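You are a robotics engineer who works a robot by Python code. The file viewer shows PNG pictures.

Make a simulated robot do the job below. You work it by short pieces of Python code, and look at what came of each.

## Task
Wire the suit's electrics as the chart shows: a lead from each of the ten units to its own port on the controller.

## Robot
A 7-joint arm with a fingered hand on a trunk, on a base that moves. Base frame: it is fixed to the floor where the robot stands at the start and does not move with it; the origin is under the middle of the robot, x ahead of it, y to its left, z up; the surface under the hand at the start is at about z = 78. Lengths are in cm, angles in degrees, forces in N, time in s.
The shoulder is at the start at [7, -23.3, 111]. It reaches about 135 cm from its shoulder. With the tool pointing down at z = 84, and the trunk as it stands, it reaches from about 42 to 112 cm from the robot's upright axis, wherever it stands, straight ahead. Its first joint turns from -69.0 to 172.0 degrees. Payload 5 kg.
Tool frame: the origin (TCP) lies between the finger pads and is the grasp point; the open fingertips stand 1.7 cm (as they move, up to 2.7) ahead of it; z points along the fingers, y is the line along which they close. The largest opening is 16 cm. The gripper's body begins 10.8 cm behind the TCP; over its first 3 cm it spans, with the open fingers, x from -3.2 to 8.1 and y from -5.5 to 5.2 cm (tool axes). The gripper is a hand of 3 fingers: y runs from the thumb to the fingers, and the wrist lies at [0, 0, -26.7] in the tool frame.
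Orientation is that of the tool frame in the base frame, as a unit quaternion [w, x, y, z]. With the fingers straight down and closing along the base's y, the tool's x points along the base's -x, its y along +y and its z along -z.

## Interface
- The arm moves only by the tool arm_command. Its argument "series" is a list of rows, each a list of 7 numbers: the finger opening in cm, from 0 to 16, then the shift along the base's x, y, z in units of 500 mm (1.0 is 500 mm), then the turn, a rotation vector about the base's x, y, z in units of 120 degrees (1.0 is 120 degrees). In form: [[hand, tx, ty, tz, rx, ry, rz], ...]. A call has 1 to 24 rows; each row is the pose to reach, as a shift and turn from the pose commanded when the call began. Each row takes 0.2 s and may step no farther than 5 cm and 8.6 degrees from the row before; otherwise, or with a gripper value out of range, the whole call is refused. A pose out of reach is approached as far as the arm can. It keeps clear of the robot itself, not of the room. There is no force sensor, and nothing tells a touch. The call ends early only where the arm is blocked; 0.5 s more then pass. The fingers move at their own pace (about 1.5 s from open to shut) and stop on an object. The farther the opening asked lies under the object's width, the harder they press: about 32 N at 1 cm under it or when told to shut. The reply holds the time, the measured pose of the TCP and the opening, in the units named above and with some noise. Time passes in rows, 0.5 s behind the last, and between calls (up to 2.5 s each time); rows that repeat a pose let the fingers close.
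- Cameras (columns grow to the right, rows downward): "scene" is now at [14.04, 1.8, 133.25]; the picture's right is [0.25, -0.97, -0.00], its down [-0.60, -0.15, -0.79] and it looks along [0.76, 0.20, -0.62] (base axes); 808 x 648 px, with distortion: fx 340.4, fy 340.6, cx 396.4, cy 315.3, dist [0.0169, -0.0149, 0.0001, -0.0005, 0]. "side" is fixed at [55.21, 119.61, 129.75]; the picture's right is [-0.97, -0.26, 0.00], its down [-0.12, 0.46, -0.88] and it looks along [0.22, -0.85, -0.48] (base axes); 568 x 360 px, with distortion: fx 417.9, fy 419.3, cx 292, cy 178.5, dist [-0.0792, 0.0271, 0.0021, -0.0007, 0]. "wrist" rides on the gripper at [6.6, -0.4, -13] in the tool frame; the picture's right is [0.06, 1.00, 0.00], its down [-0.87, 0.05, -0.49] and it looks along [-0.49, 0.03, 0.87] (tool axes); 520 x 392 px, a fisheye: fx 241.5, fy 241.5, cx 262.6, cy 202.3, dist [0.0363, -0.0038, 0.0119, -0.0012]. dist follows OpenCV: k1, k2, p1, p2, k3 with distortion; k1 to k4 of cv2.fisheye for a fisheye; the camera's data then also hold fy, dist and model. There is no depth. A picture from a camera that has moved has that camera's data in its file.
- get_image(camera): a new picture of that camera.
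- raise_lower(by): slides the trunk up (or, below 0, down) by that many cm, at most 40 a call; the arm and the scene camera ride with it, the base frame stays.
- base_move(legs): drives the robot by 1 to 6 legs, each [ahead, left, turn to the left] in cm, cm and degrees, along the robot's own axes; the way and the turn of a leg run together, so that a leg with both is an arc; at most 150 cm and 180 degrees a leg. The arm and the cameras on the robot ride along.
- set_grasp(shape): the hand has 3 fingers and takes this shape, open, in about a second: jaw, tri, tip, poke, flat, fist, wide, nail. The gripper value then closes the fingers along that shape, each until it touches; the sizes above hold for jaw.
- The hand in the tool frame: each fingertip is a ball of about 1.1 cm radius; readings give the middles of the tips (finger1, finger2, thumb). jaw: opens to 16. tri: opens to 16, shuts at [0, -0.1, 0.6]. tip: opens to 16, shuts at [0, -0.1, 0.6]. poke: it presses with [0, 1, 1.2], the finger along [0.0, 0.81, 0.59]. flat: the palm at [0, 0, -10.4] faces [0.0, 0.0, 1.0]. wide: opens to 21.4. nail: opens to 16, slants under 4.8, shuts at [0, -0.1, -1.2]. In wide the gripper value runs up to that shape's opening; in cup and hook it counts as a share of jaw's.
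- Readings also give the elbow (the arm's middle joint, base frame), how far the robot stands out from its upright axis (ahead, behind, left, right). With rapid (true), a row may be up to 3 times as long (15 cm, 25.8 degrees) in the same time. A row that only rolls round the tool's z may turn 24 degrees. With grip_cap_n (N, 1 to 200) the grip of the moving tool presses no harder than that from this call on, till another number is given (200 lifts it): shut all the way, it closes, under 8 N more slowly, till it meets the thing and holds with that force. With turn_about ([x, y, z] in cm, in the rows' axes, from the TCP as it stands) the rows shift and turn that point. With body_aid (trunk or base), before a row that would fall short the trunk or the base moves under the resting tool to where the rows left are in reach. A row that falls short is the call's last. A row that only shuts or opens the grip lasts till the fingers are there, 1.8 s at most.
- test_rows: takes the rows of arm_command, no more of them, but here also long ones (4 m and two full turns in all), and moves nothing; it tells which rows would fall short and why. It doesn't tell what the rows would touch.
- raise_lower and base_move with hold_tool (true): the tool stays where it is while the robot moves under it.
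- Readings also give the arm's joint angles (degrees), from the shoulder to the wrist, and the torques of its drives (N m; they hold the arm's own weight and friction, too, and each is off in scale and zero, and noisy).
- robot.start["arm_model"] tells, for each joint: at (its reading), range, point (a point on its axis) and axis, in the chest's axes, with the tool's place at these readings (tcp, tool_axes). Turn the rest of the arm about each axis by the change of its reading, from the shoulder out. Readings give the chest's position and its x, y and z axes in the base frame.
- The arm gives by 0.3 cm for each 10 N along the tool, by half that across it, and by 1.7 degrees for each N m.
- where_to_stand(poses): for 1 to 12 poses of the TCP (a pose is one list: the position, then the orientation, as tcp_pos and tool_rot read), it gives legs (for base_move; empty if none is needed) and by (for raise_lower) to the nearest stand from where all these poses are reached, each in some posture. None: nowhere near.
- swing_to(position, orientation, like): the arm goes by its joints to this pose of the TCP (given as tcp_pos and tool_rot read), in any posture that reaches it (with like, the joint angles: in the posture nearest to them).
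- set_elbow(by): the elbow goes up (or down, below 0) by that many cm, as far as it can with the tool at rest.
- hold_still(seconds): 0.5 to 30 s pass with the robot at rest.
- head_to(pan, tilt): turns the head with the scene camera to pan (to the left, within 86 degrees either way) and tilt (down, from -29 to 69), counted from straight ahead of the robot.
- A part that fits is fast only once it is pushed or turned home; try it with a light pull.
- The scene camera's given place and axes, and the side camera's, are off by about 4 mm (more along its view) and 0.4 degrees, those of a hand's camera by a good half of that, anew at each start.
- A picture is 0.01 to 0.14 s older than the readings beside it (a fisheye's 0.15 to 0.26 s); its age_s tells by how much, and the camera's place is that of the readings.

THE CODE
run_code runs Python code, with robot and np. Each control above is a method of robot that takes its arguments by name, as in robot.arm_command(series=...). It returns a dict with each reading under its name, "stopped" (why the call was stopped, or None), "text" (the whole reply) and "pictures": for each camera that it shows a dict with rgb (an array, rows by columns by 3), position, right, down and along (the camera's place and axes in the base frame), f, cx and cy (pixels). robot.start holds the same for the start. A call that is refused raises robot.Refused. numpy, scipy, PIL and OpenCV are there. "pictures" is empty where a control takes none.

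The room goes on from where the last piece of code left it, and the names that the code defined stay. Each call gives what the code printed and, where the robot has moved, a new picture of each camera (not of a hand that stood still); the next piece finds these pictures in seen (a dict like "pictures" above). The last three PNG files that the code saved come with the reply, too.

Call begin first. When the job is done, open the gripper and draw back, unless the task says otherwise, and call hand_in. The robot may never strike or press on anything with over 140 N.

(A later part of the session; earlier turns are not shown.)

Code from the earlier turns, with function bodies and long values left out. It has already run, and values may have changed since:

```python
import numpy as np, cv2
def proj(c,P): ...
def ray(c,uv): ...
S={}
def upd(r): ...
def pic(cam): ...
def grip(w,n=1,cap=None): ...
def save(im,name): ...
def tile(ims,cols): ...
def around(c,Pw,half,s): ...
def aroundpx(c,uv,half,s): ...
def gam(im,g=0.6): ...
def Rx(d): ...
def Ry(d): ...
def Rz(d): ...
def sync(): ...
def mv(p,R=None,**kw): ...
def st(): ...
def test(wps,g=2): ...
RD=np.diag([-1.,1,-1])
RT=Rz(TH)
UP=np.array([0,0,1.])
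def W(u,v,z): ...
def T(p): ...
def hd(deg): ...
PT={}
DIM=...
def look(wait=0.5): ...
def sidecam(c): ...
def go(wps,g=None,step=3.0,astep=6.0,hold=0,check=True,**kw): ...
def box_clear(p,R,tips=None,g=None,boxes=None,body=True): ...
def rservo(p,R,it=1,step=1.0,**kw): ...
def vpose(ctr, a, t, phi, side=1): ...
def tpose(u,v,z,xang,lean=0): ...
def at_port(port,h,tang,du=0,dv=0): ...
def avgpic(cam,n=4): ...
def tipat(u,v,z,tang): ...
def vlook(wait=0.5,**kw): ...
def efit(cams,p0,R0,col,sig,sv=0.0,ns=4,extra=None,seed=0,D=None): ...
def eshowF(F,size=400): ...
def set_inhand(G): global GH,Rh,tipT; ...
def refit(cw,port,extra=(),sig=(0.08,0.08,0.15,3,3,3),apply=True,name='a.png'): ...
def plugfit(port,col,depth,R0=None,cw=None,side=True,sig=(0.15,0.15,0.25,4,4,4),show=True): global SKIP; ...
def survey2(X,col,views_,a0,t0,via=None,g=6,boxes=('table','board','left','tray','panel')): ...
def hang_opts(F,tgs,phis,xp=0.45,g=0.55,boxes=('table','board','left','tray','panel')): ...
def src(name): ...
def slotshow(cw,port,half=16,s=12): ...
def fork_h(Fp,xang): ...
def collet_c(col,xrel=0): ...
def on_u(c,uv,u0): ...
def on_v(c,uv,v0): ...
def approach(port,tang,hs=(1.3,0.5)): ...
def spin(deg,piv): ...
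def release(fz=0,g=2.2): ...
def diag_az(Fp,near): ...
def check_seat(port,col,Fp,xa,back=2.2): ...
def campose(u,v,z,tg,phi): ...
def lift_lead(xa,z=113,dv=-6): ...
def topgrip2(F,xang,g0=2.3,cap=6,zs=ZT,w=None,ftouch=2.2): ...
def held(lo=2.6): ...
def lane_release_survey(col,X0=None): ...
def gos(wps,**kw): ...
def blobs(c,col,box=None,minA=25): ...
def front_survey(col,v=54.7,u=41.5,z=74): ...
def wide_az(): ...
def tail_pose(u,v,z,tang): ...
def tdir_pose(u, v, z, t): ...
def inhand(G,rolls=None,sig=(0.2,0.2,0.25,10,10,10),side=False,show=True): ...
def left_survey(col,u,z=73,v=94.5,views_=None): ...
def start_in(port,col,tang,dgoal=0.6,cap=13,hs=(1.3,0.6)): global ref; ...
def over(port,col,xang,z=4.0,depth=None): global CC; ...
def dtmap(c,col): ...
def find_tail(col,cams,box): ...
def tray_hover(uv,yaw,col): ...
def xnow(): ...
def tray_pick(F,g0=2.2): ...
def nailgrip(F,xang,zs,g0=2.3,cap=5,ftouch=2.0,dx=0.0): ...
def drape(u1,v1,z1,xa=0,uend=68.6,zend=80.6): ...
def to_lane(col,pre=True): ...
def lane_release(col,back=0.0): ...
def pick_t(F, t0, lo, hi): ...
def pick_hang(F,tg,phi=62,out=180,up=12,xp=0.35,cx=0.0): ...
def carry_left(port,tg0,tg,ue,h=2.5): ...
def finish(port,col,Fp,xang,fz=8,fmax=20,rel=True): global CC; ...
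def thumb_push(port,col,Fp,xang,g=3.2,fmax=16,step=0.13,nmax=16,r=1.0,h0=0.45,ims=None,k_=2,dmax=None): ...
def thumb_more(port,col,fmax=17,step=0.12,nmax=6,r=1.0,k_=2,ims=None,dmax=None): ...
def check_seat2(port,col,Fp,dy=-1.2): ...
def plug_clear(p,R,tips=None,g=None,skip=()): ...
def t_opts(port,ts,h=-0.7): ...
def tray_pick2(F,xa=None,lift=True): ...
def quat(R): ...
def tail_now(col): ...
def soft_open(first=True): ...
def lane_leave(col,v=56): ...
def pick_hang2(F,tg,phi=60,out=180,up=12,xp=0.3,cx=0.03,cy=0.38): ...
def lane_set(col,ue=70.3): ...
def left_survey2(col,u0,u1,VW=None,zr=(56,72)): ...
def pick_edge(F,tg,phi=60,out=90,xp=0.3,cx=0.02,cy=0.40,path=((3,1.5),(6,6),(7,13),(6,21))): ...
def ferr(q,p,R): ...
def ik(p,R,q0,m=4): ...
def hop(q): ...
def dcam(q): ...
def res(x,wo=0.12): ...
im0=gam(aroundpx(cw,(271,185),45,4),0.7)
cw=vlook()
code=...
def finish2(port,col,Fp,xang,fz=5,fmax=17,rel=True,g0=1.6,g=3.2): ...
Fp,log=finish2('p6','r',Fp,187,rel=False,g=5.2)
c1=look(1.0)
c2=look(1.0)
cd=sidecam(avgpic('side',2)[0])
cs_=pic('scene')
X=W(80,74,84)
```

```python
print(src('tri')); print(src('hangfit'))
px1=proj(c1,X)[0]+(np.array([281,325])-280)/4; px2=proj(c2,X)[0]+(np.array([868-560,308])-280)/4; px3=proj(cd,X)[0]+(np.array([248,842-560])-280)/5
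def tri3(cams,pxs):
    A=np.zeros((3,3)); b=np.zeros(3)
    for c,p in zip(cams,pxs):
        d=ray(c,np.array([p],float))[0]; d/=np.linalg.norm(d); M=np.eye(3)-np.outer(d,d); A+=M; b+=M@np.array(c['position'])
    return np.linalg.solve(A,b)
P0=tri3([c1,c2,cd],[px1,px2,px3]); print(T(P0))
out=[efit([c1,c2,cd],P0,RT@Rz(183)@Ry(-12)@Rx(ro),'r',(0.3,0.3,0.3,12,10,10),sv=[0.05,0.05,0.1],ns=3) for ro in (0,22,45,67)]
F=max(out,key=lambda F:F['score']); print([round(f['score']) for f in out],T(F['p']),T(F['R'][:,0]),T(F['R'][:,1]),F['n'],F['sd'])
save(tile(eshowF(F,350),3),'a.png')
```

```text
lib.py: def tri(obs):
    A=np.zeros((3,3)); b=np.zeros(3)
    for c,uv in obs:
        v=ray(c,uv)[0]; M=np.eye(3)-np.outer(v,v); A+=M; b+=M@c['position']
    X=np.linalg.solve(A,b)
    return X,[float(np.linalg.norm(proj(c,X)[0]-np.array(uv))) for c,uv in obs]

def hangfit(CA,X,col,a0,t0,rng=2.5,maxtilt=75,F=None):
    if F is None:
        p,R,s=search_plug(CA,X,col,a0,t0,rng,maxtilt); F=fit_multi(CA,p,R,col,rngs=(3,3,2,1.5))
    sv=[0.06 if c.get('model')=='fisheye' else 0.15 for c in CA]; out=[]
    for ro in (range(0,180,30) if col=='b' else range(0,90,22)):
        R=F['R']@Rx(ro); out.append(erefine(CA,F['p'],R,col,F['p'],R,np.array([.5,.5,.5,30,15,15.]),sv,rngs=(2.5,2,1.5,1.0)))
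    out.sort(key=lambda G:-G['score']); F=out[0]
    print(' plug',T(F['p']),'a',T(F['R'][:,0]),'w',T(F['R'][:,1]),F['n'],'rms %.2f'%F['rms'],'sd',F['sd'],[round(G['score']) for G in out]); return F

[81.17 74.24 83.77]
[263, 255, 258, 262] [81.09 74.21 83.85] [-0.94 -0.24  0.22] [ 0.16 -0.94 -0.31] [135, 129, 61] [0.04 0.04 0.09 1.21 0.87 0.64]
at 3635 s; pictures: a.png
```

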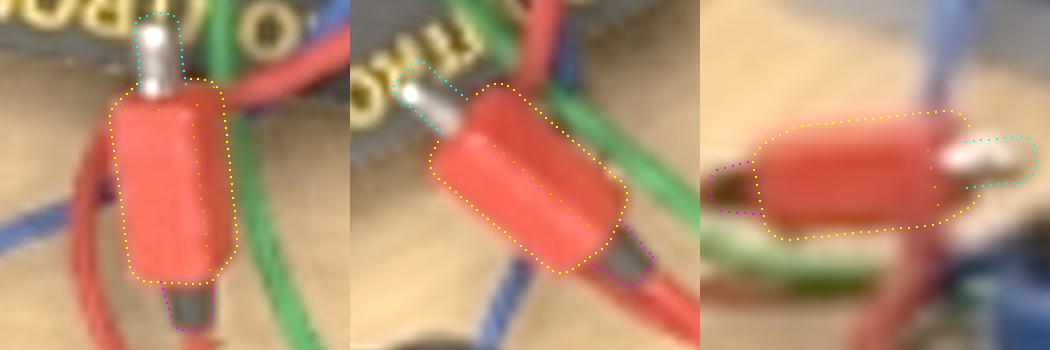

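```python
def npose(P,h,xa=194,tilt=6):
    R=RT@Rz(xa)@Ry(-tilt)@Rz(180)@RD; return P+UP*h-R@np.array([0.1,-0.15,-0.9]),R
p,R=npose(F['p'],0); print(T(R[:,0]),T(R[:,2]))
gos([tpose(81,76,95,185)],g=3,step=1.5); upd(robot.set_grasp(shape='nail')); grip(2.3,2)
mv(*npose(F['p'],5),step=1.0); ims=[]
for h in (2.6,1.4,0.7,0.2):
    cw=rservo(*npose(F['p'],h),it=1,step=0.5); cd=sidecam(avgpic('side',2)[0]); cd['tp'],cd['tR'],cd['tips']=cw['tp'],cw['tR'],cw['tips']
    F2=efit([cw],F['p'],F['R'],'r',(0.2,0.2,0.25,8,6,6),sv=0.02,ns=2); print(h,T(F2['p']),T(F2['R'][:,0]),F2['n'],S['tips'][:,1:].tolist(),'in tool',(S['mR'].T@(F2['p']-S['mp'])).round(2))
    ims+=[eshowF(F2,300)[0],gam(around(cd,F2['p'],25,6),0.7)]
    if h>2: F=F2
save(tile(ims,4),'a.png')
```

```text
[-0.96 -0.24  0.1 ] [-0.1  -0.03 -0.99]
2.6 [81.22 74.21 83.72] [-0.93 -0.24  0.29] [155] [[2.05, -1.17], [2.21, -1.24], [-2.41, -1.25]] in tool [-0.3  -0.2   1.75]
1.4 [81.29 74.28 83.52] [-0.93 -0.26  0.28] [171] [[2.05, -1.17], [2.21, -1.24], [-2.41, -1.25]] in tool [-0.18 -0.12  0.64]
0.7 [81.26 74.44 83.57] [-0.96 -0.13  0.25] [189] [[2.14, -1.05], [2.21, -1.24], [-2.41, -1.25]] in tool [-0.27  0.17 -0.19]
0.2 [81.4  74.69 83.81] [-0.98 -0.05  0.18] [152] [[2.25, -1.23], [2.21, -1.24], [-2.41, -1.25]] in tool [-0.24  0.24 -0.8 ]
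at 3653 s; pictures: scene, wrist, side, a.png
```

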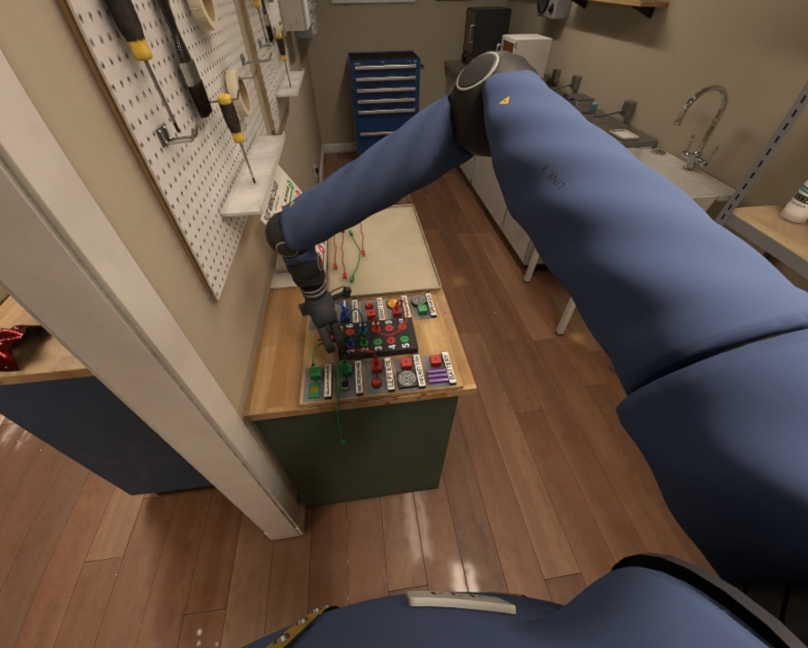

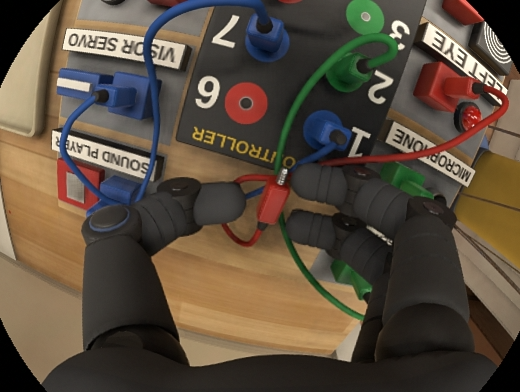

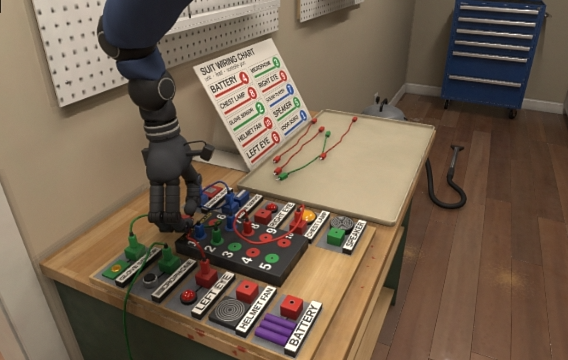

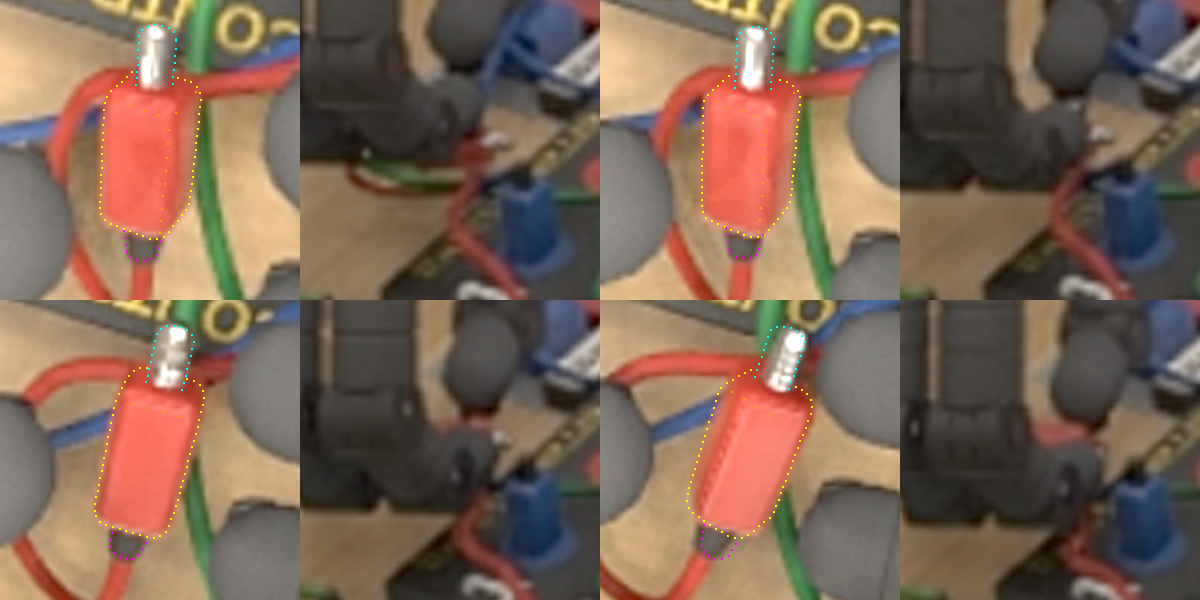

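```python
mv(S['cp']+S['cR']@np.array([-0.3,0.25,0.1]),step=0.3); ims=[]
for g in (1.7,1.2,0.0):
    grip(g,1 if g else 3,cap=5); cw=look(); ims.append(gam(aroundpx(cw,(271,200),50,3.6),0.7)); print(S['tips'][:,1:].tolist())
for dz in (1.5,2.5):
    mv(S['cp']+UP*dz,step=0.6); cw=look(); ims.append(gam(aroundpx(cw,(271,200),50,3.6),0.7)); print(S['tips'][:,1:].tolist())
save(tile(ims,3),'a.png')
```

```text
[[1.9, -1.1], [1.89, -1.24], [-2.09, -1.3]]
[[1.68, -1.16], [1.72, -1.24], [-1.83, -1.21]]
[[1.54, -1.22], [1.63, -1.27], [-1.73, -1.43]]
[[1.47, -1.19], [1.49, -1.24], [-1.73, -1.43]]
[[1.47, -1.19], [1.49, -1.24], [-1.62, -1.39]]
at 3662 s; pictures: scene, wrist, side, a.png
```

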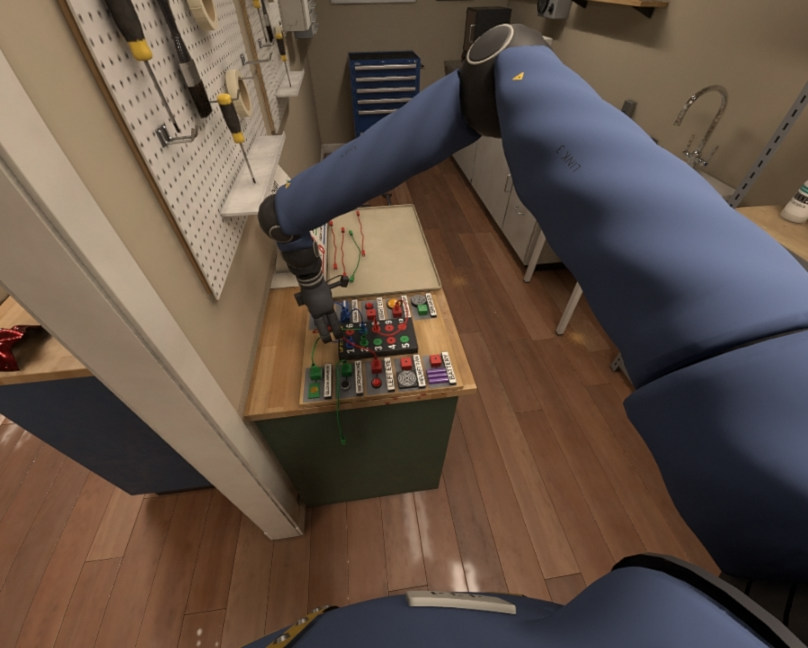

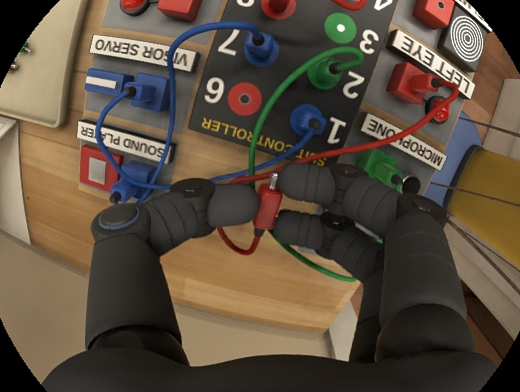

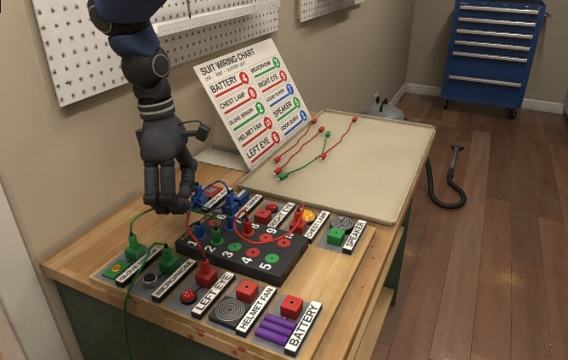

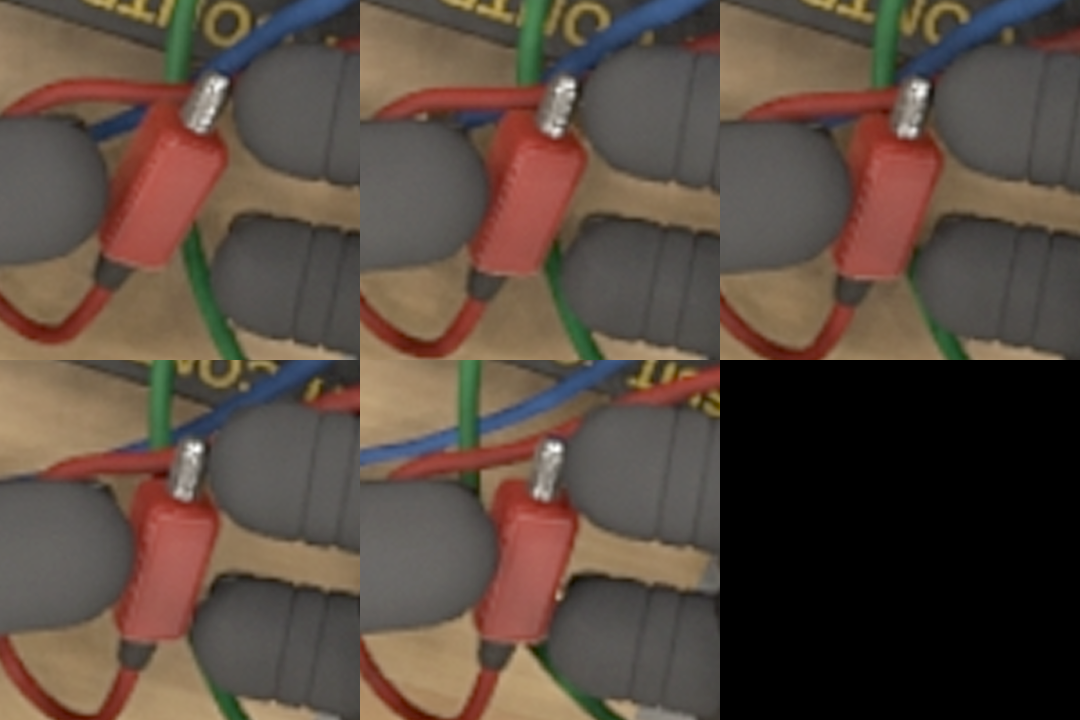

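```python
path=[tpose(83,76,94,175),tpose(85,85,97,140),tpose(80,95,96,110),tpose(68,101,95,115),tpose(55,100,93,135)]
print(test(path)[:150]); ims=[]
for w in path:
    go([w],step=1.3,astep=4); cw=look(); ims.append(cv2.resize(cw['rgb'],(390,294))); print(np.round(S['q']),S['tips'][:,1],round(float(np.linalg.norm(T(S['p']-S['cR'][:,0]*2.2)+[0,0,0.9]-PT['leye']-[0,0,3.3])),1))
    if not held(): break
save(tile(ims,3),'a.png')
```

```text
every row is in reach
fingertips at the last pose, as now bent (base frame): [[71.1, 91.6, 94.2], [72.9, 89.2, 94.2], [69.5, 88.6, 94.4]]
[ 106.    6. -118.   91.  -63.   15.   -1.] [ 1.47  1.49 -1.62] 19.7
[ 105.    8. -110.  102.  -70.   10.   43.] [ 1.47  1.49 -1.62] 20.9
[ 105.   13. -110.  118.  -69.    5.   84.] [ 1.47  1.49 -1.62] 18.0
[ 106.   24. -113.  132.  -69.   -0.   80.] [ 1.47  1.47 -1.62] 18.4
[ 107.   39. -120.  135.  -68.   -4.   46.] [ 1.47  1.47 -1.62] 21.5
at 3676 s; pictures: scene, wrist, side, a.png
```

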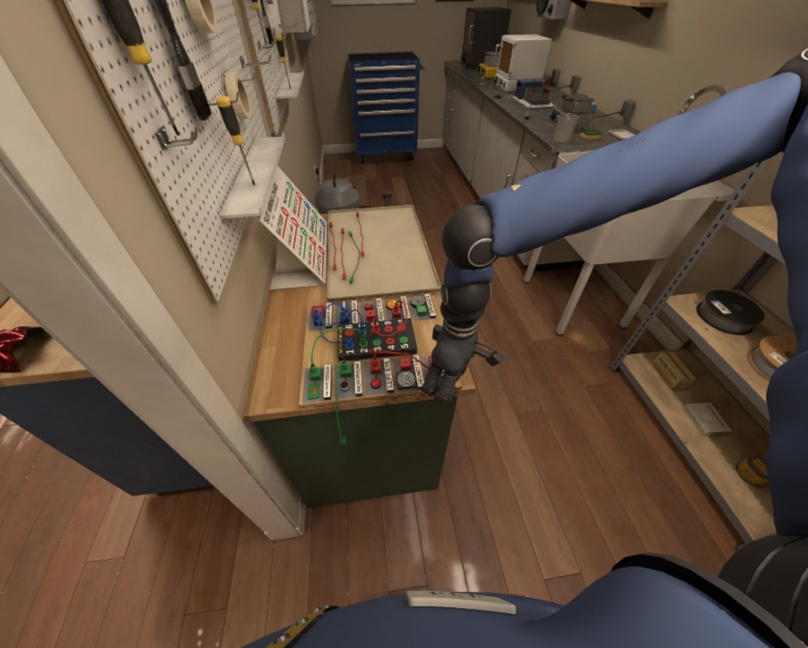

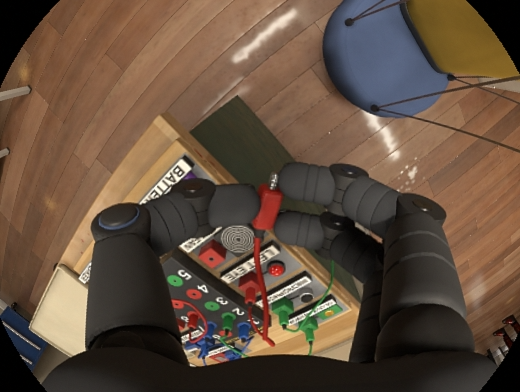

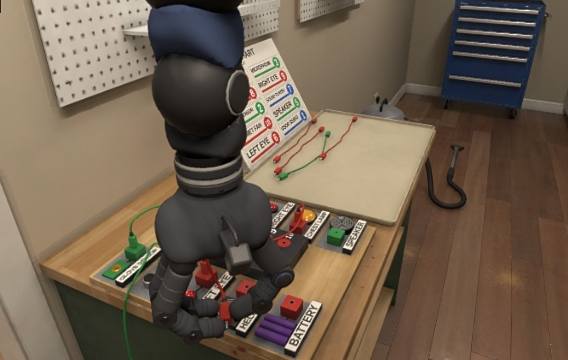

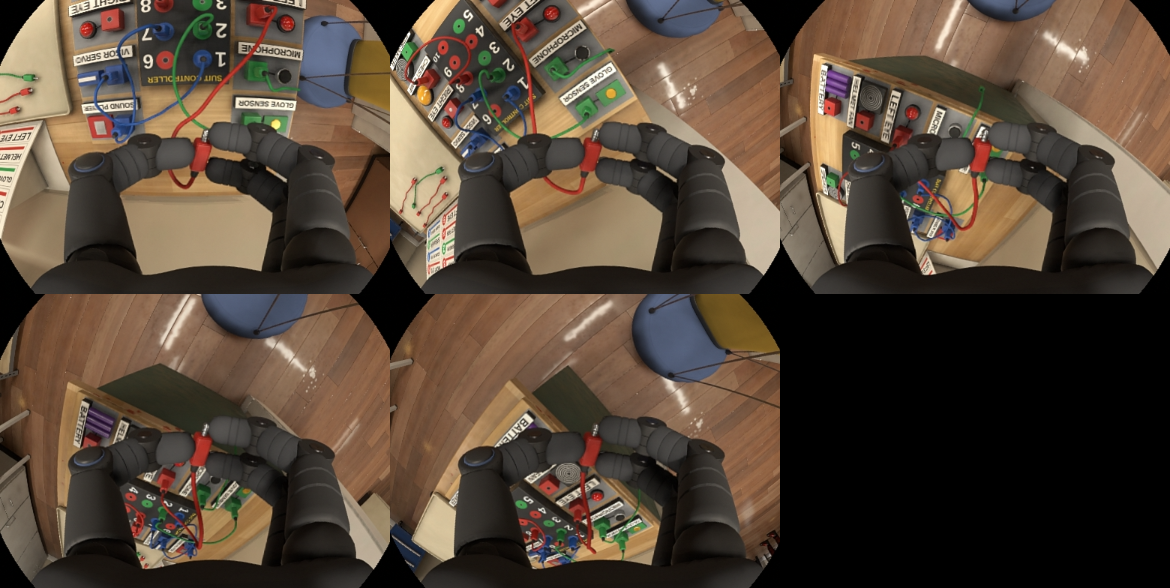

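```python
path=[tpose(51.3,102.5,89,137),tpose(58,105,82,125),tpose(64,102,73.5,120),tpose(66,100,70.5,120)]
print(test(path)[:150]); ims=[]
for w in path: print(min(box_clear(*w,g=8,boxes=('table','board','left','panel')).values()),end=' ')
for w in path:
    go([w],step=1.0,astep=4); cw=look(); ims.append(cv2.resize(cw['rgb'],(390,294))); print(np.round(S['q']),S['tips'][:,1],round(float(np.linalg.norm(T(S['p']-S['cR'][:,0]*2.2)+[0,0,0.9]-PT['leye']-[0,0,3.3])),1))
    if not held(): break
save(tile(ims,2),'a.png')
```

```text
every row is in reach
fingertips at the last pose, as now bent (base frame): [[82.5, 89.6, 71.7], [83.6, 86.8, 71.8], [80.1, 87.1, 71.9]]
9.61 9.06 4.47 2.43 [ 104.   44. -123.  136.  -66.   -9.   41.] [ 1.47  1.47 -1.62] 24.6
[  95.   34. -123.  134.  -65.  -18.   59.] [ 1.47  1.47 -1.62] 22.3
[  87.   26. -124.  123.  -61.  -20.   62.] [ 1.4   1.43 -1.65] 20.2
[  84.   24. -123.  118.  -60.  -20.   59.] [ 1.4   1.53 -1.53] 20.2
at 3686 s; pictures: scene, wrist, side, a.png
```

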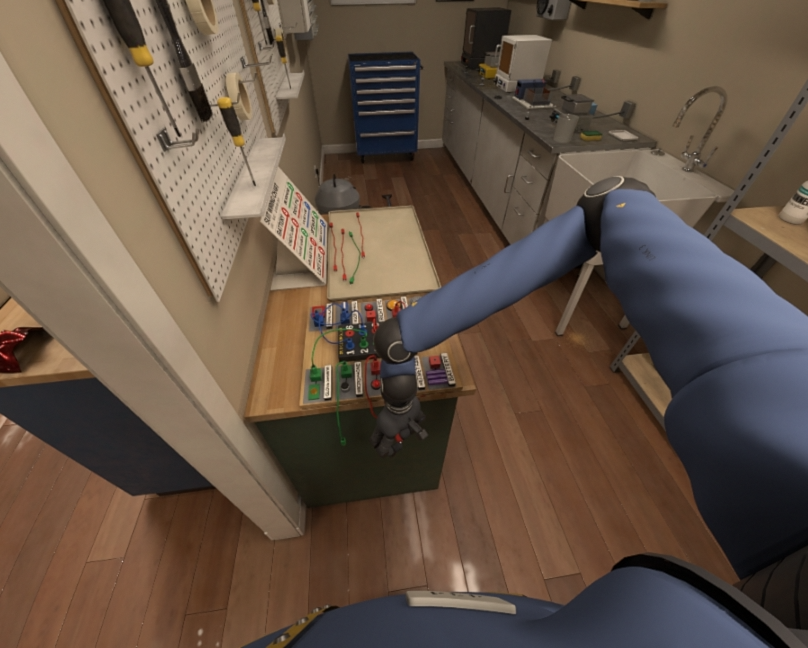

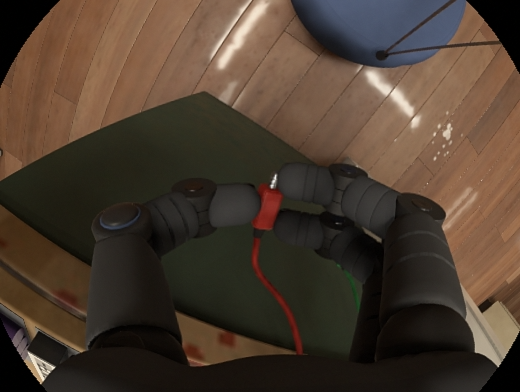

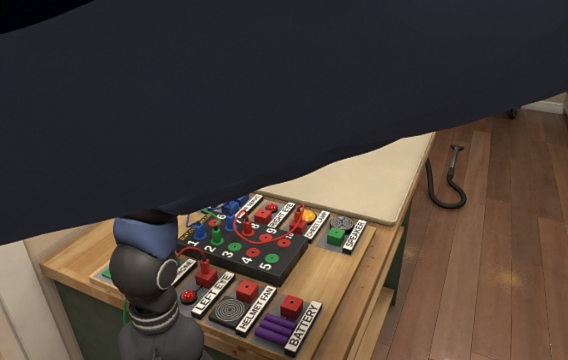

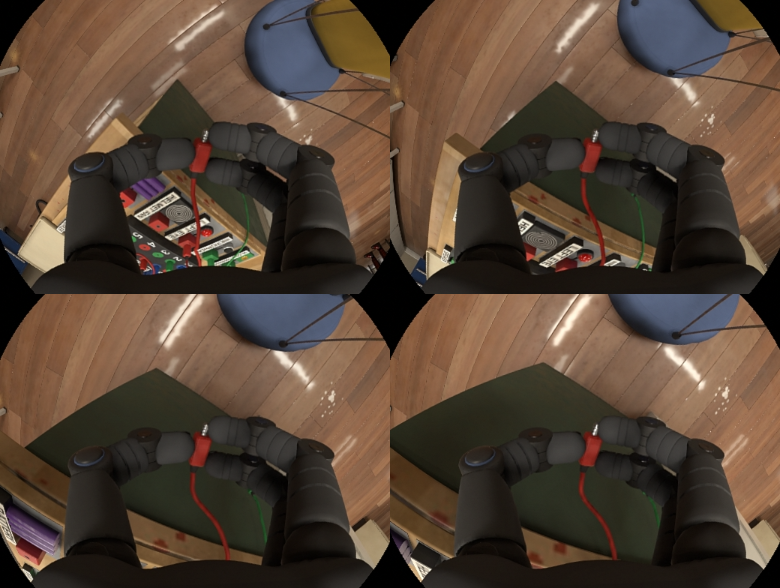

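```python
grip(1.4,1,cap=3); grip(3.0,2); upd(robot.hold_still(seconds=2))
gos([tpose(64,104,73,120)],g=3,step=1.2); upd(robot.set_grasp(shape='jaw')); S['g']=6; upd(robot.hold_still(seconds=3))
mv(*vpose(W(64.5,100,67),-UP,hd(130),55),g=6); cw=look(1.0); st()
px,r_=blobs(cw,'r',(215,100,320,245)); X=on_v(cw,px,94.4); print(px,r_,T(X)); assert r_>1
VW=[(150,52,(-5,4,2.5)),(132,54,(-4,5.5,2.5)),(115,54,(-2.5,6,3))]
F=survey2(X,'r',VW,-UP,hd(90),g=6,boxes=('table','board','left','panel','jamb')); st()
print(pick_t(F,125,100,150)); hang_opts(F,(115,125,135,145),(54,60),boxes=('table','board','left','jamb','panel'))
```

```text
t 3698.5 p [79.84 88.33 67.43] err [ 0.01  0.15 -0.02] [0.11 0.15 0.43] q [  65.6   47.8 -123.4  125.6   -3.2  -48.6   -8.4] g 6.05
(283.0, 220.0) 6.684999942779541 [72.02 94.4  65.46]
 plug [72.85 93.71 65.31] a [-0.07  0.02 -1.  ] w [ 0.61  0.79 -0.03] [120, 112, 124] rms 0.17 sd [0.06 0.08 0.05 1.1  0.8  0.32] [300, 299, 298, 290, 287]
t 3704.5 p [85.04 87.68 68.99] err [ 0.14 -0.14  0.08] [ 0.24 -0.01  0.16] q [  61.    40.2 -117.5  127.2   -8.1  -66.7    8.8] g 6.06
(100.0, np.float64(97.5571422336561))
115 roll -28 [(54, 2.08, 0.0, 0.29), (60, 1.91, -0.06, 0.34)]
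125 roll -18 [(54, 1.73, 0.02, 0.18), (60, 0.97, -0.02, 0.23)]
135 roll -8 [(54, 0.84, 0.02, 0.11), (60, 0.08, 0.0, 0.14)]
145 roll 2 [(54, -0.08, 0.0, 0.09), (60, -0.76, 0.0, 0.13)]
at 3705 s; pictures: scene, wrist, side, a.png
```

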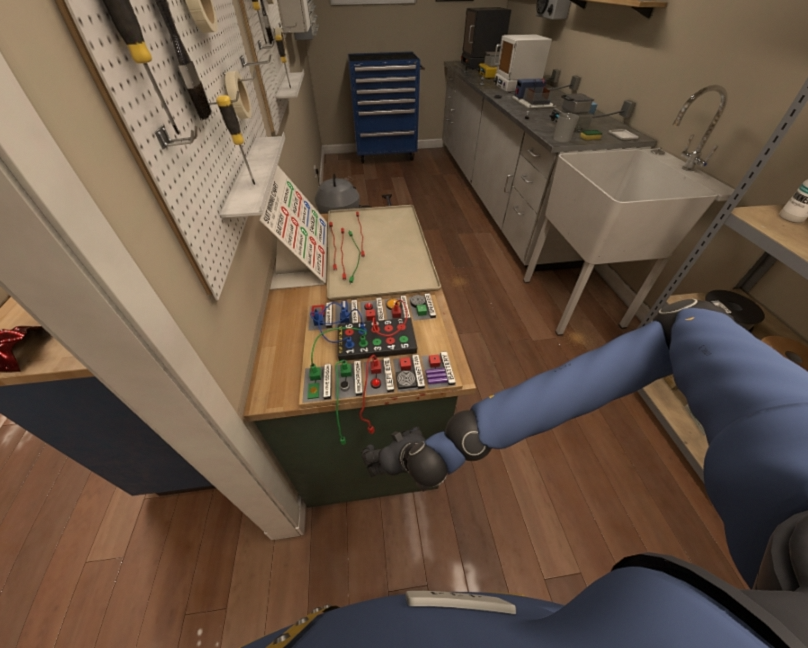

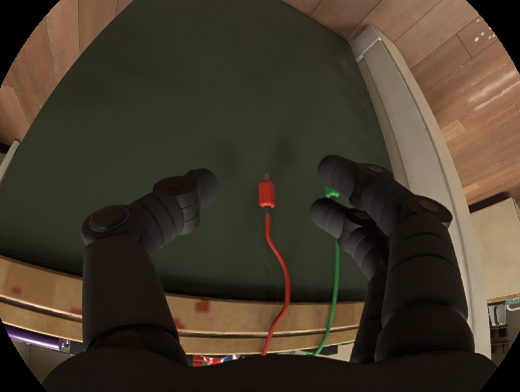

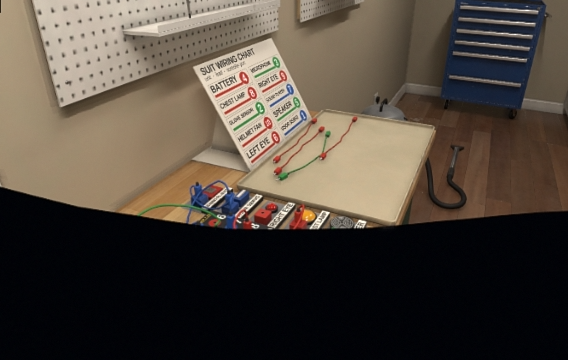

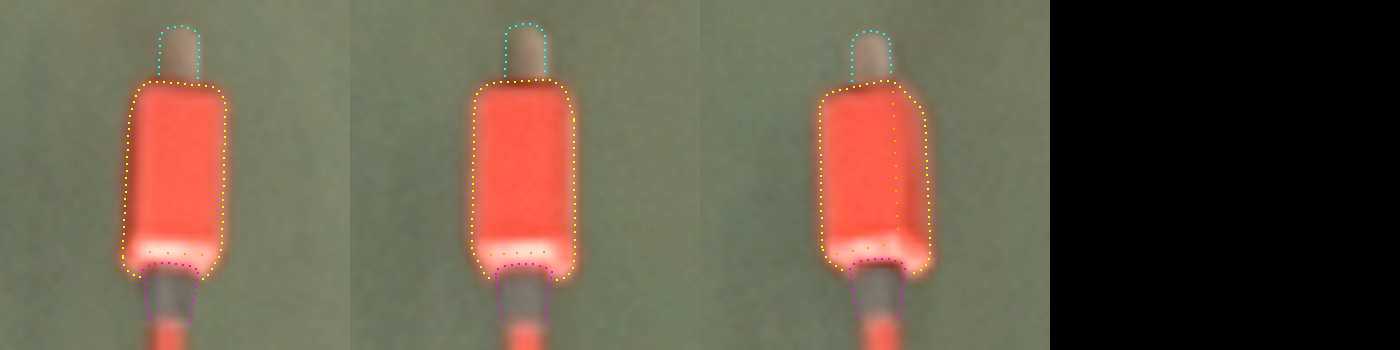

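```python
hang_opts(F,(116,120),(56,58),boxes=('table','board','left','jamb','panel'))
G=pick_edge(F,118,phi=56,cx=0.0,cy=0.28,xp=0.35,path=((1.5,1.5),(3.5,6),(4,12))); st()
path=[tipat(72,97.5,82,128),tipat(73,96,90,138),tipat(74,89,96,145)]; print(test(path)[:150])
gos(path,step=1.3,astep=3); G=inhand(GH); st(); print(S['tips'])
```

```text
116 roll -27 [(56, 2.05, -0.02, 0.3), (58, 2.07, -0.04, 0.32)]
120 roll -23 [(56, 1.91, 0.0, 0.25), (58, 1.68, -0.02, 0.27)]
 refit [72.94 93.76 65.37] [-0.07  0.01 -1.  ] [ 0.6   0.8  -0.03] [160, 121, 112, 125] 0.17
 in hand [0.18 0.22 0.91] a [0.55 0.   0.84] w [ 0.33  0.92 -0.22] [180] rms 0.19 [(np.float64(132.4), 0.0, 0.0), (np.float64(132.3), 0.0, 0.0), (np.float64(132.3), 0.0, 0.0)]
 want [0.2  0.28 0.84]
1.7 [ 2.05  1.91 -2.03]
1.2 [ 1.62  1.67 -1.81]
0.7 [ 1.5   1.31 -1.35]
0.0 [ 1.5   1.19 -1.35]
[ 1.35  1.19 -1.27]
 in hand [0.38 0.32 0.91] a [ 0.46 -0.16  0.87] w [ 0.42  0.91 -0.06] [122] rms 0.19 [(np.float64(88.3), 0.0, 0.0), (np.float64(88.1), 0.01, 0.2), (np.float64(88.1), 0.0, 0.2), (np.float64(88.1), 0.0, 0.1), (np.float64(88.1), 0.0, 0.2)]
 in hand [0.38 0.3  0.94] a [ 0.48 -0.19  0.86] w [ 0.42  0.91 -0.03] [123] [95, 90, 89, 77] [ 1.39  1.08 -1.27]
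 tipT [ 1.44 -0.12  2.85] axis [ 0.48 -0.19  0.86] t [ 0.88  0.1  -0.47]
t 3722.9 p [87.69 84.68 78.33] err [-0.01  0.02  0.07] [-0.07  0.31  0.17] q [  66.6   30.  -101.1  130.5  -74.1  -61.    63.3] g 0.5
every row is in reach
fingertips at the last pose, as now bent (base frame): [[87.5, 77.2, 98.2], [89.2, 75.1, 99.5], [86.7, 74.2, 98.5]]
 in hand [0.32 0.37 1.11] a [ 0.43 -0.19  0.88] w [ 0.42  0.91 -0.02] [128] [111, 110, 103, 89] [ 1.48  1.08 -1.27]
 tipT [ 1.27 -0.05  3.07] axis [ 0.43 -0.19  0.88] t [ 0.9   0.09 -0.42]
t 3729.7 p [87.31 75.17 99.07] err [ 0.04 -0.1  -0.08] [-0.2   0.01  0.1 ] q [ 82.3  42.2 -84.7 123.6 -62.5  -5.1  20.3] g 0.4
[[ 1.5   1.48  0.67]
 [-1.42  1.08  0.66]
 [-0.01 -1.27  0.38]]
at 3730 s; pictures: scene, wrist, side, a.png
```

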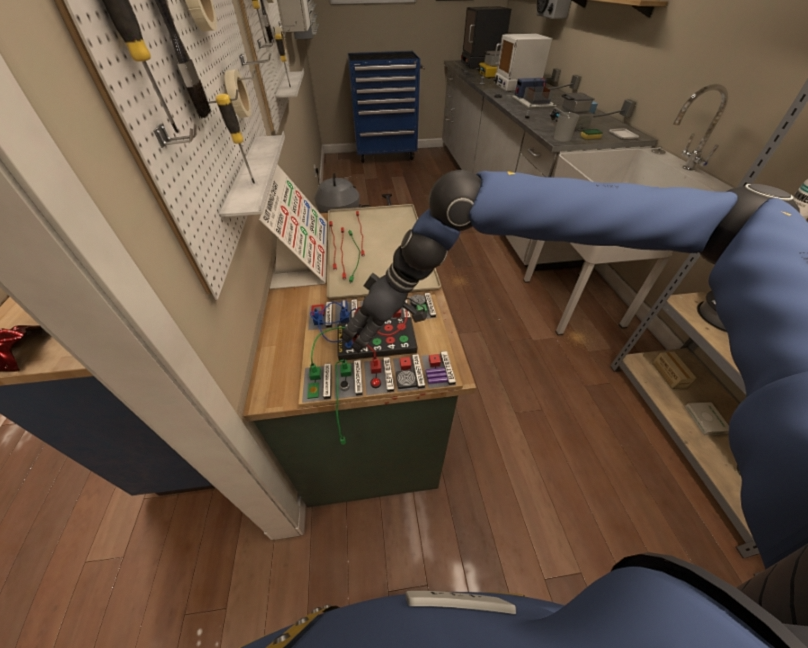

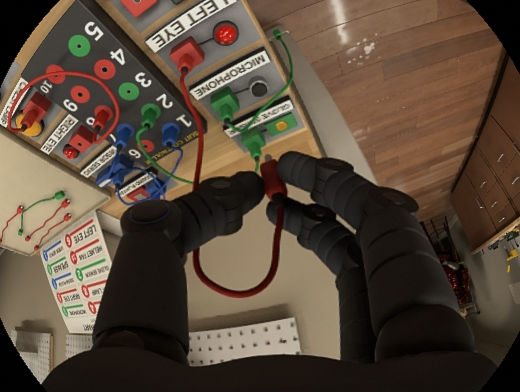

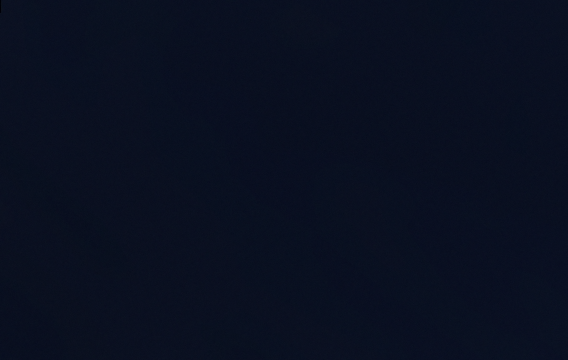

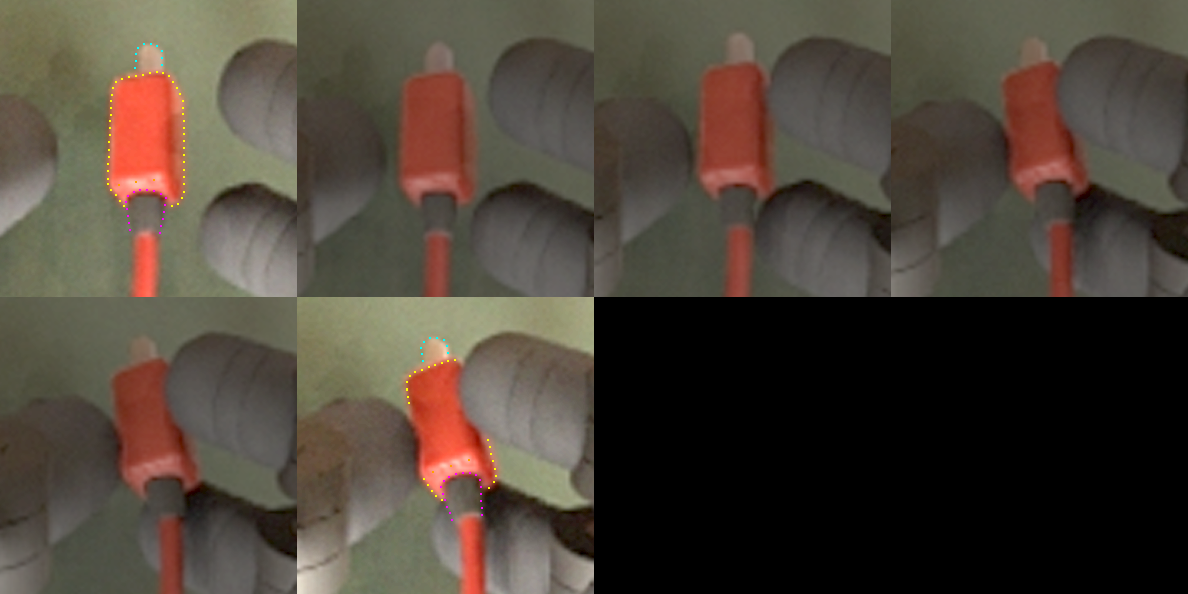

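```python
upd(robot.set_elbow(by=16)); sync(); S['off']=np.zeros(3)
gos([tipat(77,80,98,165),at_port('p6',10,180),at_port('p6',5,182,dv=-0.6),at_port('p6',2.3,182)],step=1.2,astep=3)
G=inhand(GH,side=True,rolls=(0,15,-15)); G=refit(S['cw'],'p6',name='b.png'); t_opts('p6',(170,182,190),h=-0.65); print(S['tips']); st()
cd=sidecam(avgpic('side',2)[0]); save(tile([gam(around(cd,W(*PT['p6'])+UP*3,36,6),0.7),slotshow(S['cw'],'p6',18,12)],2),'c.png')
```

```text
in hand [0.32 0.38 1.03] a [ 0.37 -0.18  0.91] w [0.41 0.91 0.02] [112, 2] [87, 86, 85] [ 1.48  0.92 -1.2 ]
 tipT [ 1.13 -0.03  3.05] axis [ 0.37 -0.18  0.91] t [ 0.93  0.07 -0.36]
 fit [0.32 0.38 1.01] [ 0.37 -0.18  0.91] [113, 2] rms 0.23 [0.03 0.01 0.08 1.52 0.54 0.39] [(np.float64(89.2), 0.0, 0.0), (np.float64(89.2), 0.0, 0.1)] dv [-0.   -0.   -0.01]
 tipT [ 1.14 -0.03  3.03] axis [ 0.37 -0.18  0.91] t [ 0.93  0.07 -0.36]
170 {'p1': 0.86, 'p7': 0.99, 'p2': 1.28} {'board': 3.6, 'left': 7.2, 'right': 2.63}
182 {'p7': 0.65, 'p2': 1.24, 'p1': 1.43} {'board': 3.6, 'left': 7.53, 'right': 2.64}
190 {'p7': 0.35, 'p2': 1.35, 'p1': 1.75} {'board': 3.6, 'left': 7.8, 'right': 2.68}
[[ 1.5   1.48  0.67]
 [-1.38  0.92  0.51]
 [-0.05 -1.2   0.39]]
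t 3739.7 p [87.17 57.52 88.03] err [-0.04  0.1  -0.04] [0.37 0.07 0.06] q [  96.4   19.4 -121.2   81.7  -43.8   32.   -25. ] g 0.36
at 3746 s; pictures: scene, wrist, side, b.png, c.png
```

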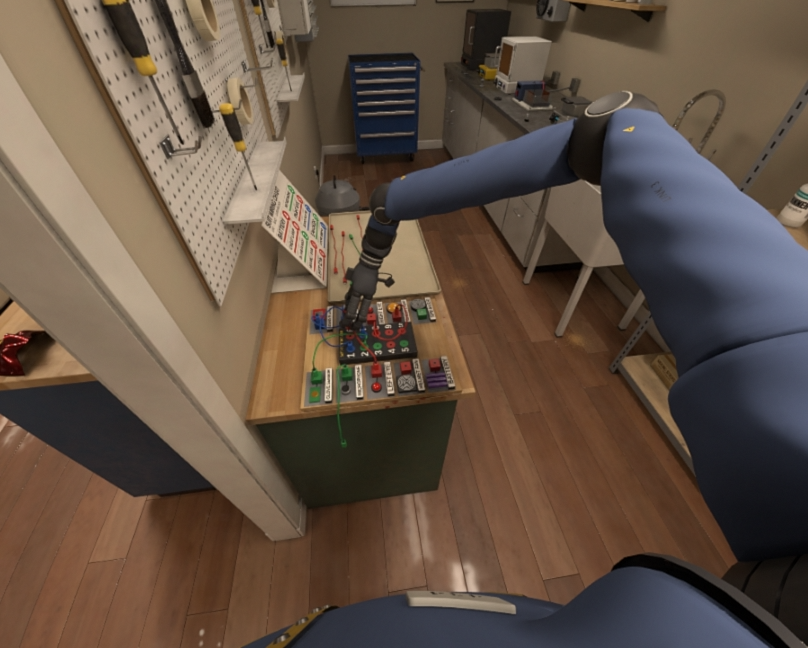

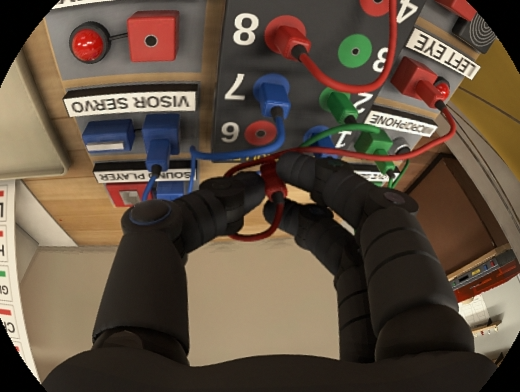

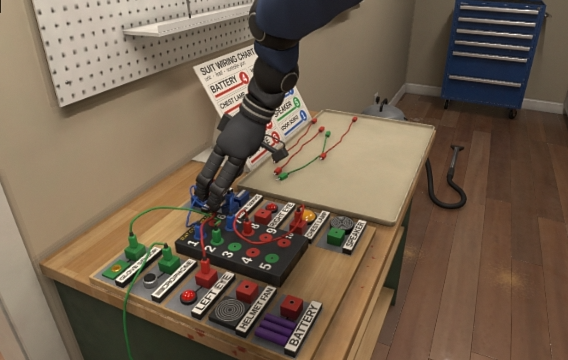

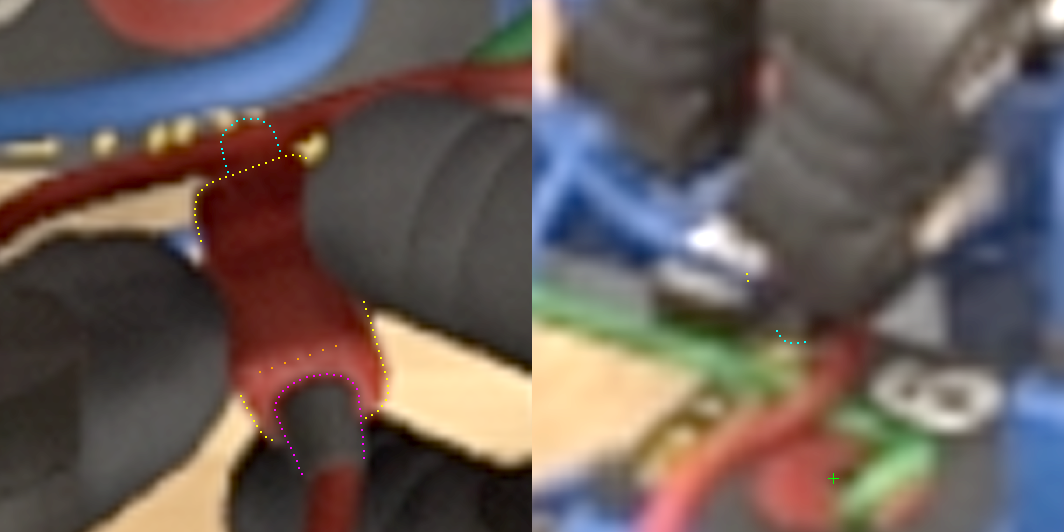

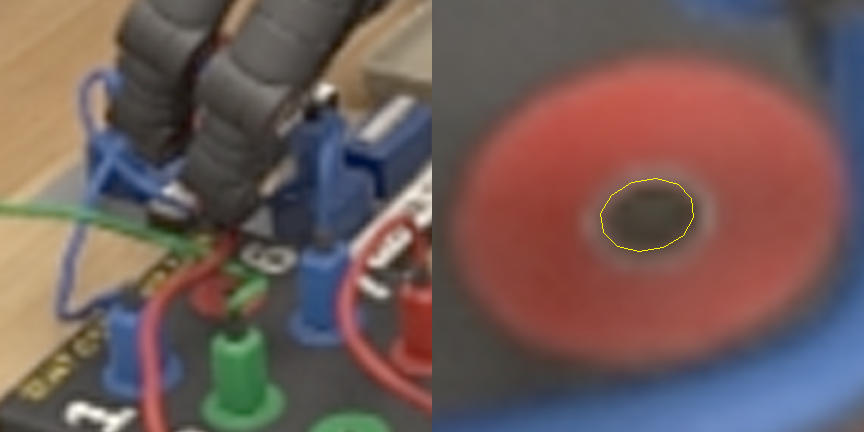

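```python
ims=[]
for w in [at_port('p6',11,182),tipat(68,72,97,182),tipat(59,70,93.5,185),tipat(65,66.5,93,190),tipat(73,68.5,91,190),at_port('p6',5.5,186)]:
    go([w],step=1.2,astep=3); cw=look(); ims.append(gam(cw['rgb'][60:330,130:430].repeat(1,0),0.7)); print(S['tips'][:,1])
    if not held(1.6): break
save(cv2.resize(tile(ims,3),None,fx=1.5,fy=1.5),'a.png')
```

```text
[ 1.48  0.75 -1.2 ]
[ 1.48  0.75 -1.2 ]
[ 1.48  0.75 -1.2 ]
[ 1.48  0.75 -1.2 ]
[ 1.48  0.75 -1.2 ]
[ 1.48  0.75 -1.2 ]
Traceback (most recent call last):
  File "code349", line 5, in <module>
    save(cv2.resize(tile(ims,3),None,fx=1.5,fy=1.5),'a.png')
         ~~~~~~~~~~^^^^^^^^^^^^^^^^^^^^^^^^^^^^^^^^
cv2.error: OpenCV(4.12.0) :-1: error: (-5:Bad argument) in function 'resize'
> Overload resolution failed:
>  - src is not a numpy array, neither a scalar
>  - Expected Ptr<cv::UMat> for argument 'src'
at 3764 s; pictures: scene, wrist, side
```

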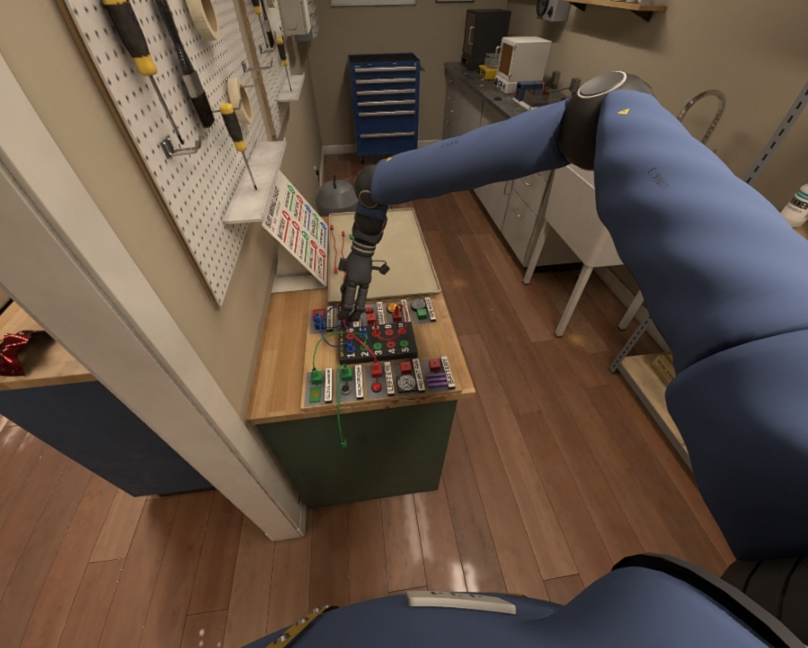

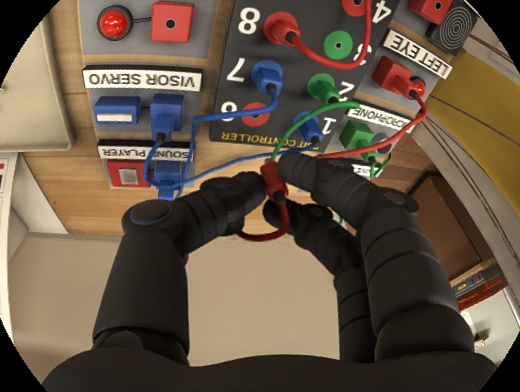

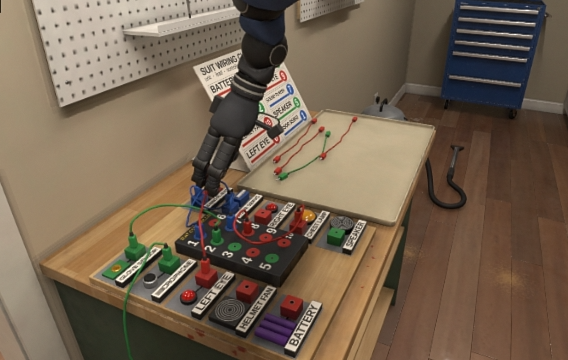

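```python
G=inhand(GH,side=True,rolls=(0,15,-15))
gos([at_port('p6',3.5,186,du=-0.3),at_port('p6',2.0,186)],step=0.8,astep=3); cw=vlook()
G=refit(cw,'p6',name='b.png'); print(S['tips'])
cd=sidecam(avgpic('side',2)[0]); save(tile([gam(around(cd,W(*PT['p6'])+UP*3,36,6),0.7),gam(aroundpx(cw,(271,175),72,3),0.6)],2),'c.png')
```

```text
in hand [0.2  0.41 1.31] a [ 0.33 -0.21  0.92] w [0.45 0.89 0.04] [118, 17] [113, 110, 110] [ 1.48  0.75 -1.2 ]
 tipT [ 0.93 -0.05  3.36] axis [ 0.33 -0.21  0.92] t [ 0.94  0.07 -0.32]
 fit [0.21 0.41 1.27] [ 0.31 -0.21  0.93] [109, 9] rms 0.22 [0.03 0.01 0.07 1.61 0.68 0.37] [(np.float64(96.2), 0.0, 0.0), (np.float64(95.7), 0.01, 0.1)] dv [-0.  0. -0.]
 tipT [ 0.9  -0.06  3.33] axis [ 0.31 -0.21  0.93] t [ 0.95  0.07 -0.3 ]
[[ 1.5   1.48  0.67]
 [-1.46  0.75  0.47]
 [-0.05 -1.2   0.39]]
at 3766 s; pictures: scene, wrist, side, b.png, c.png
```

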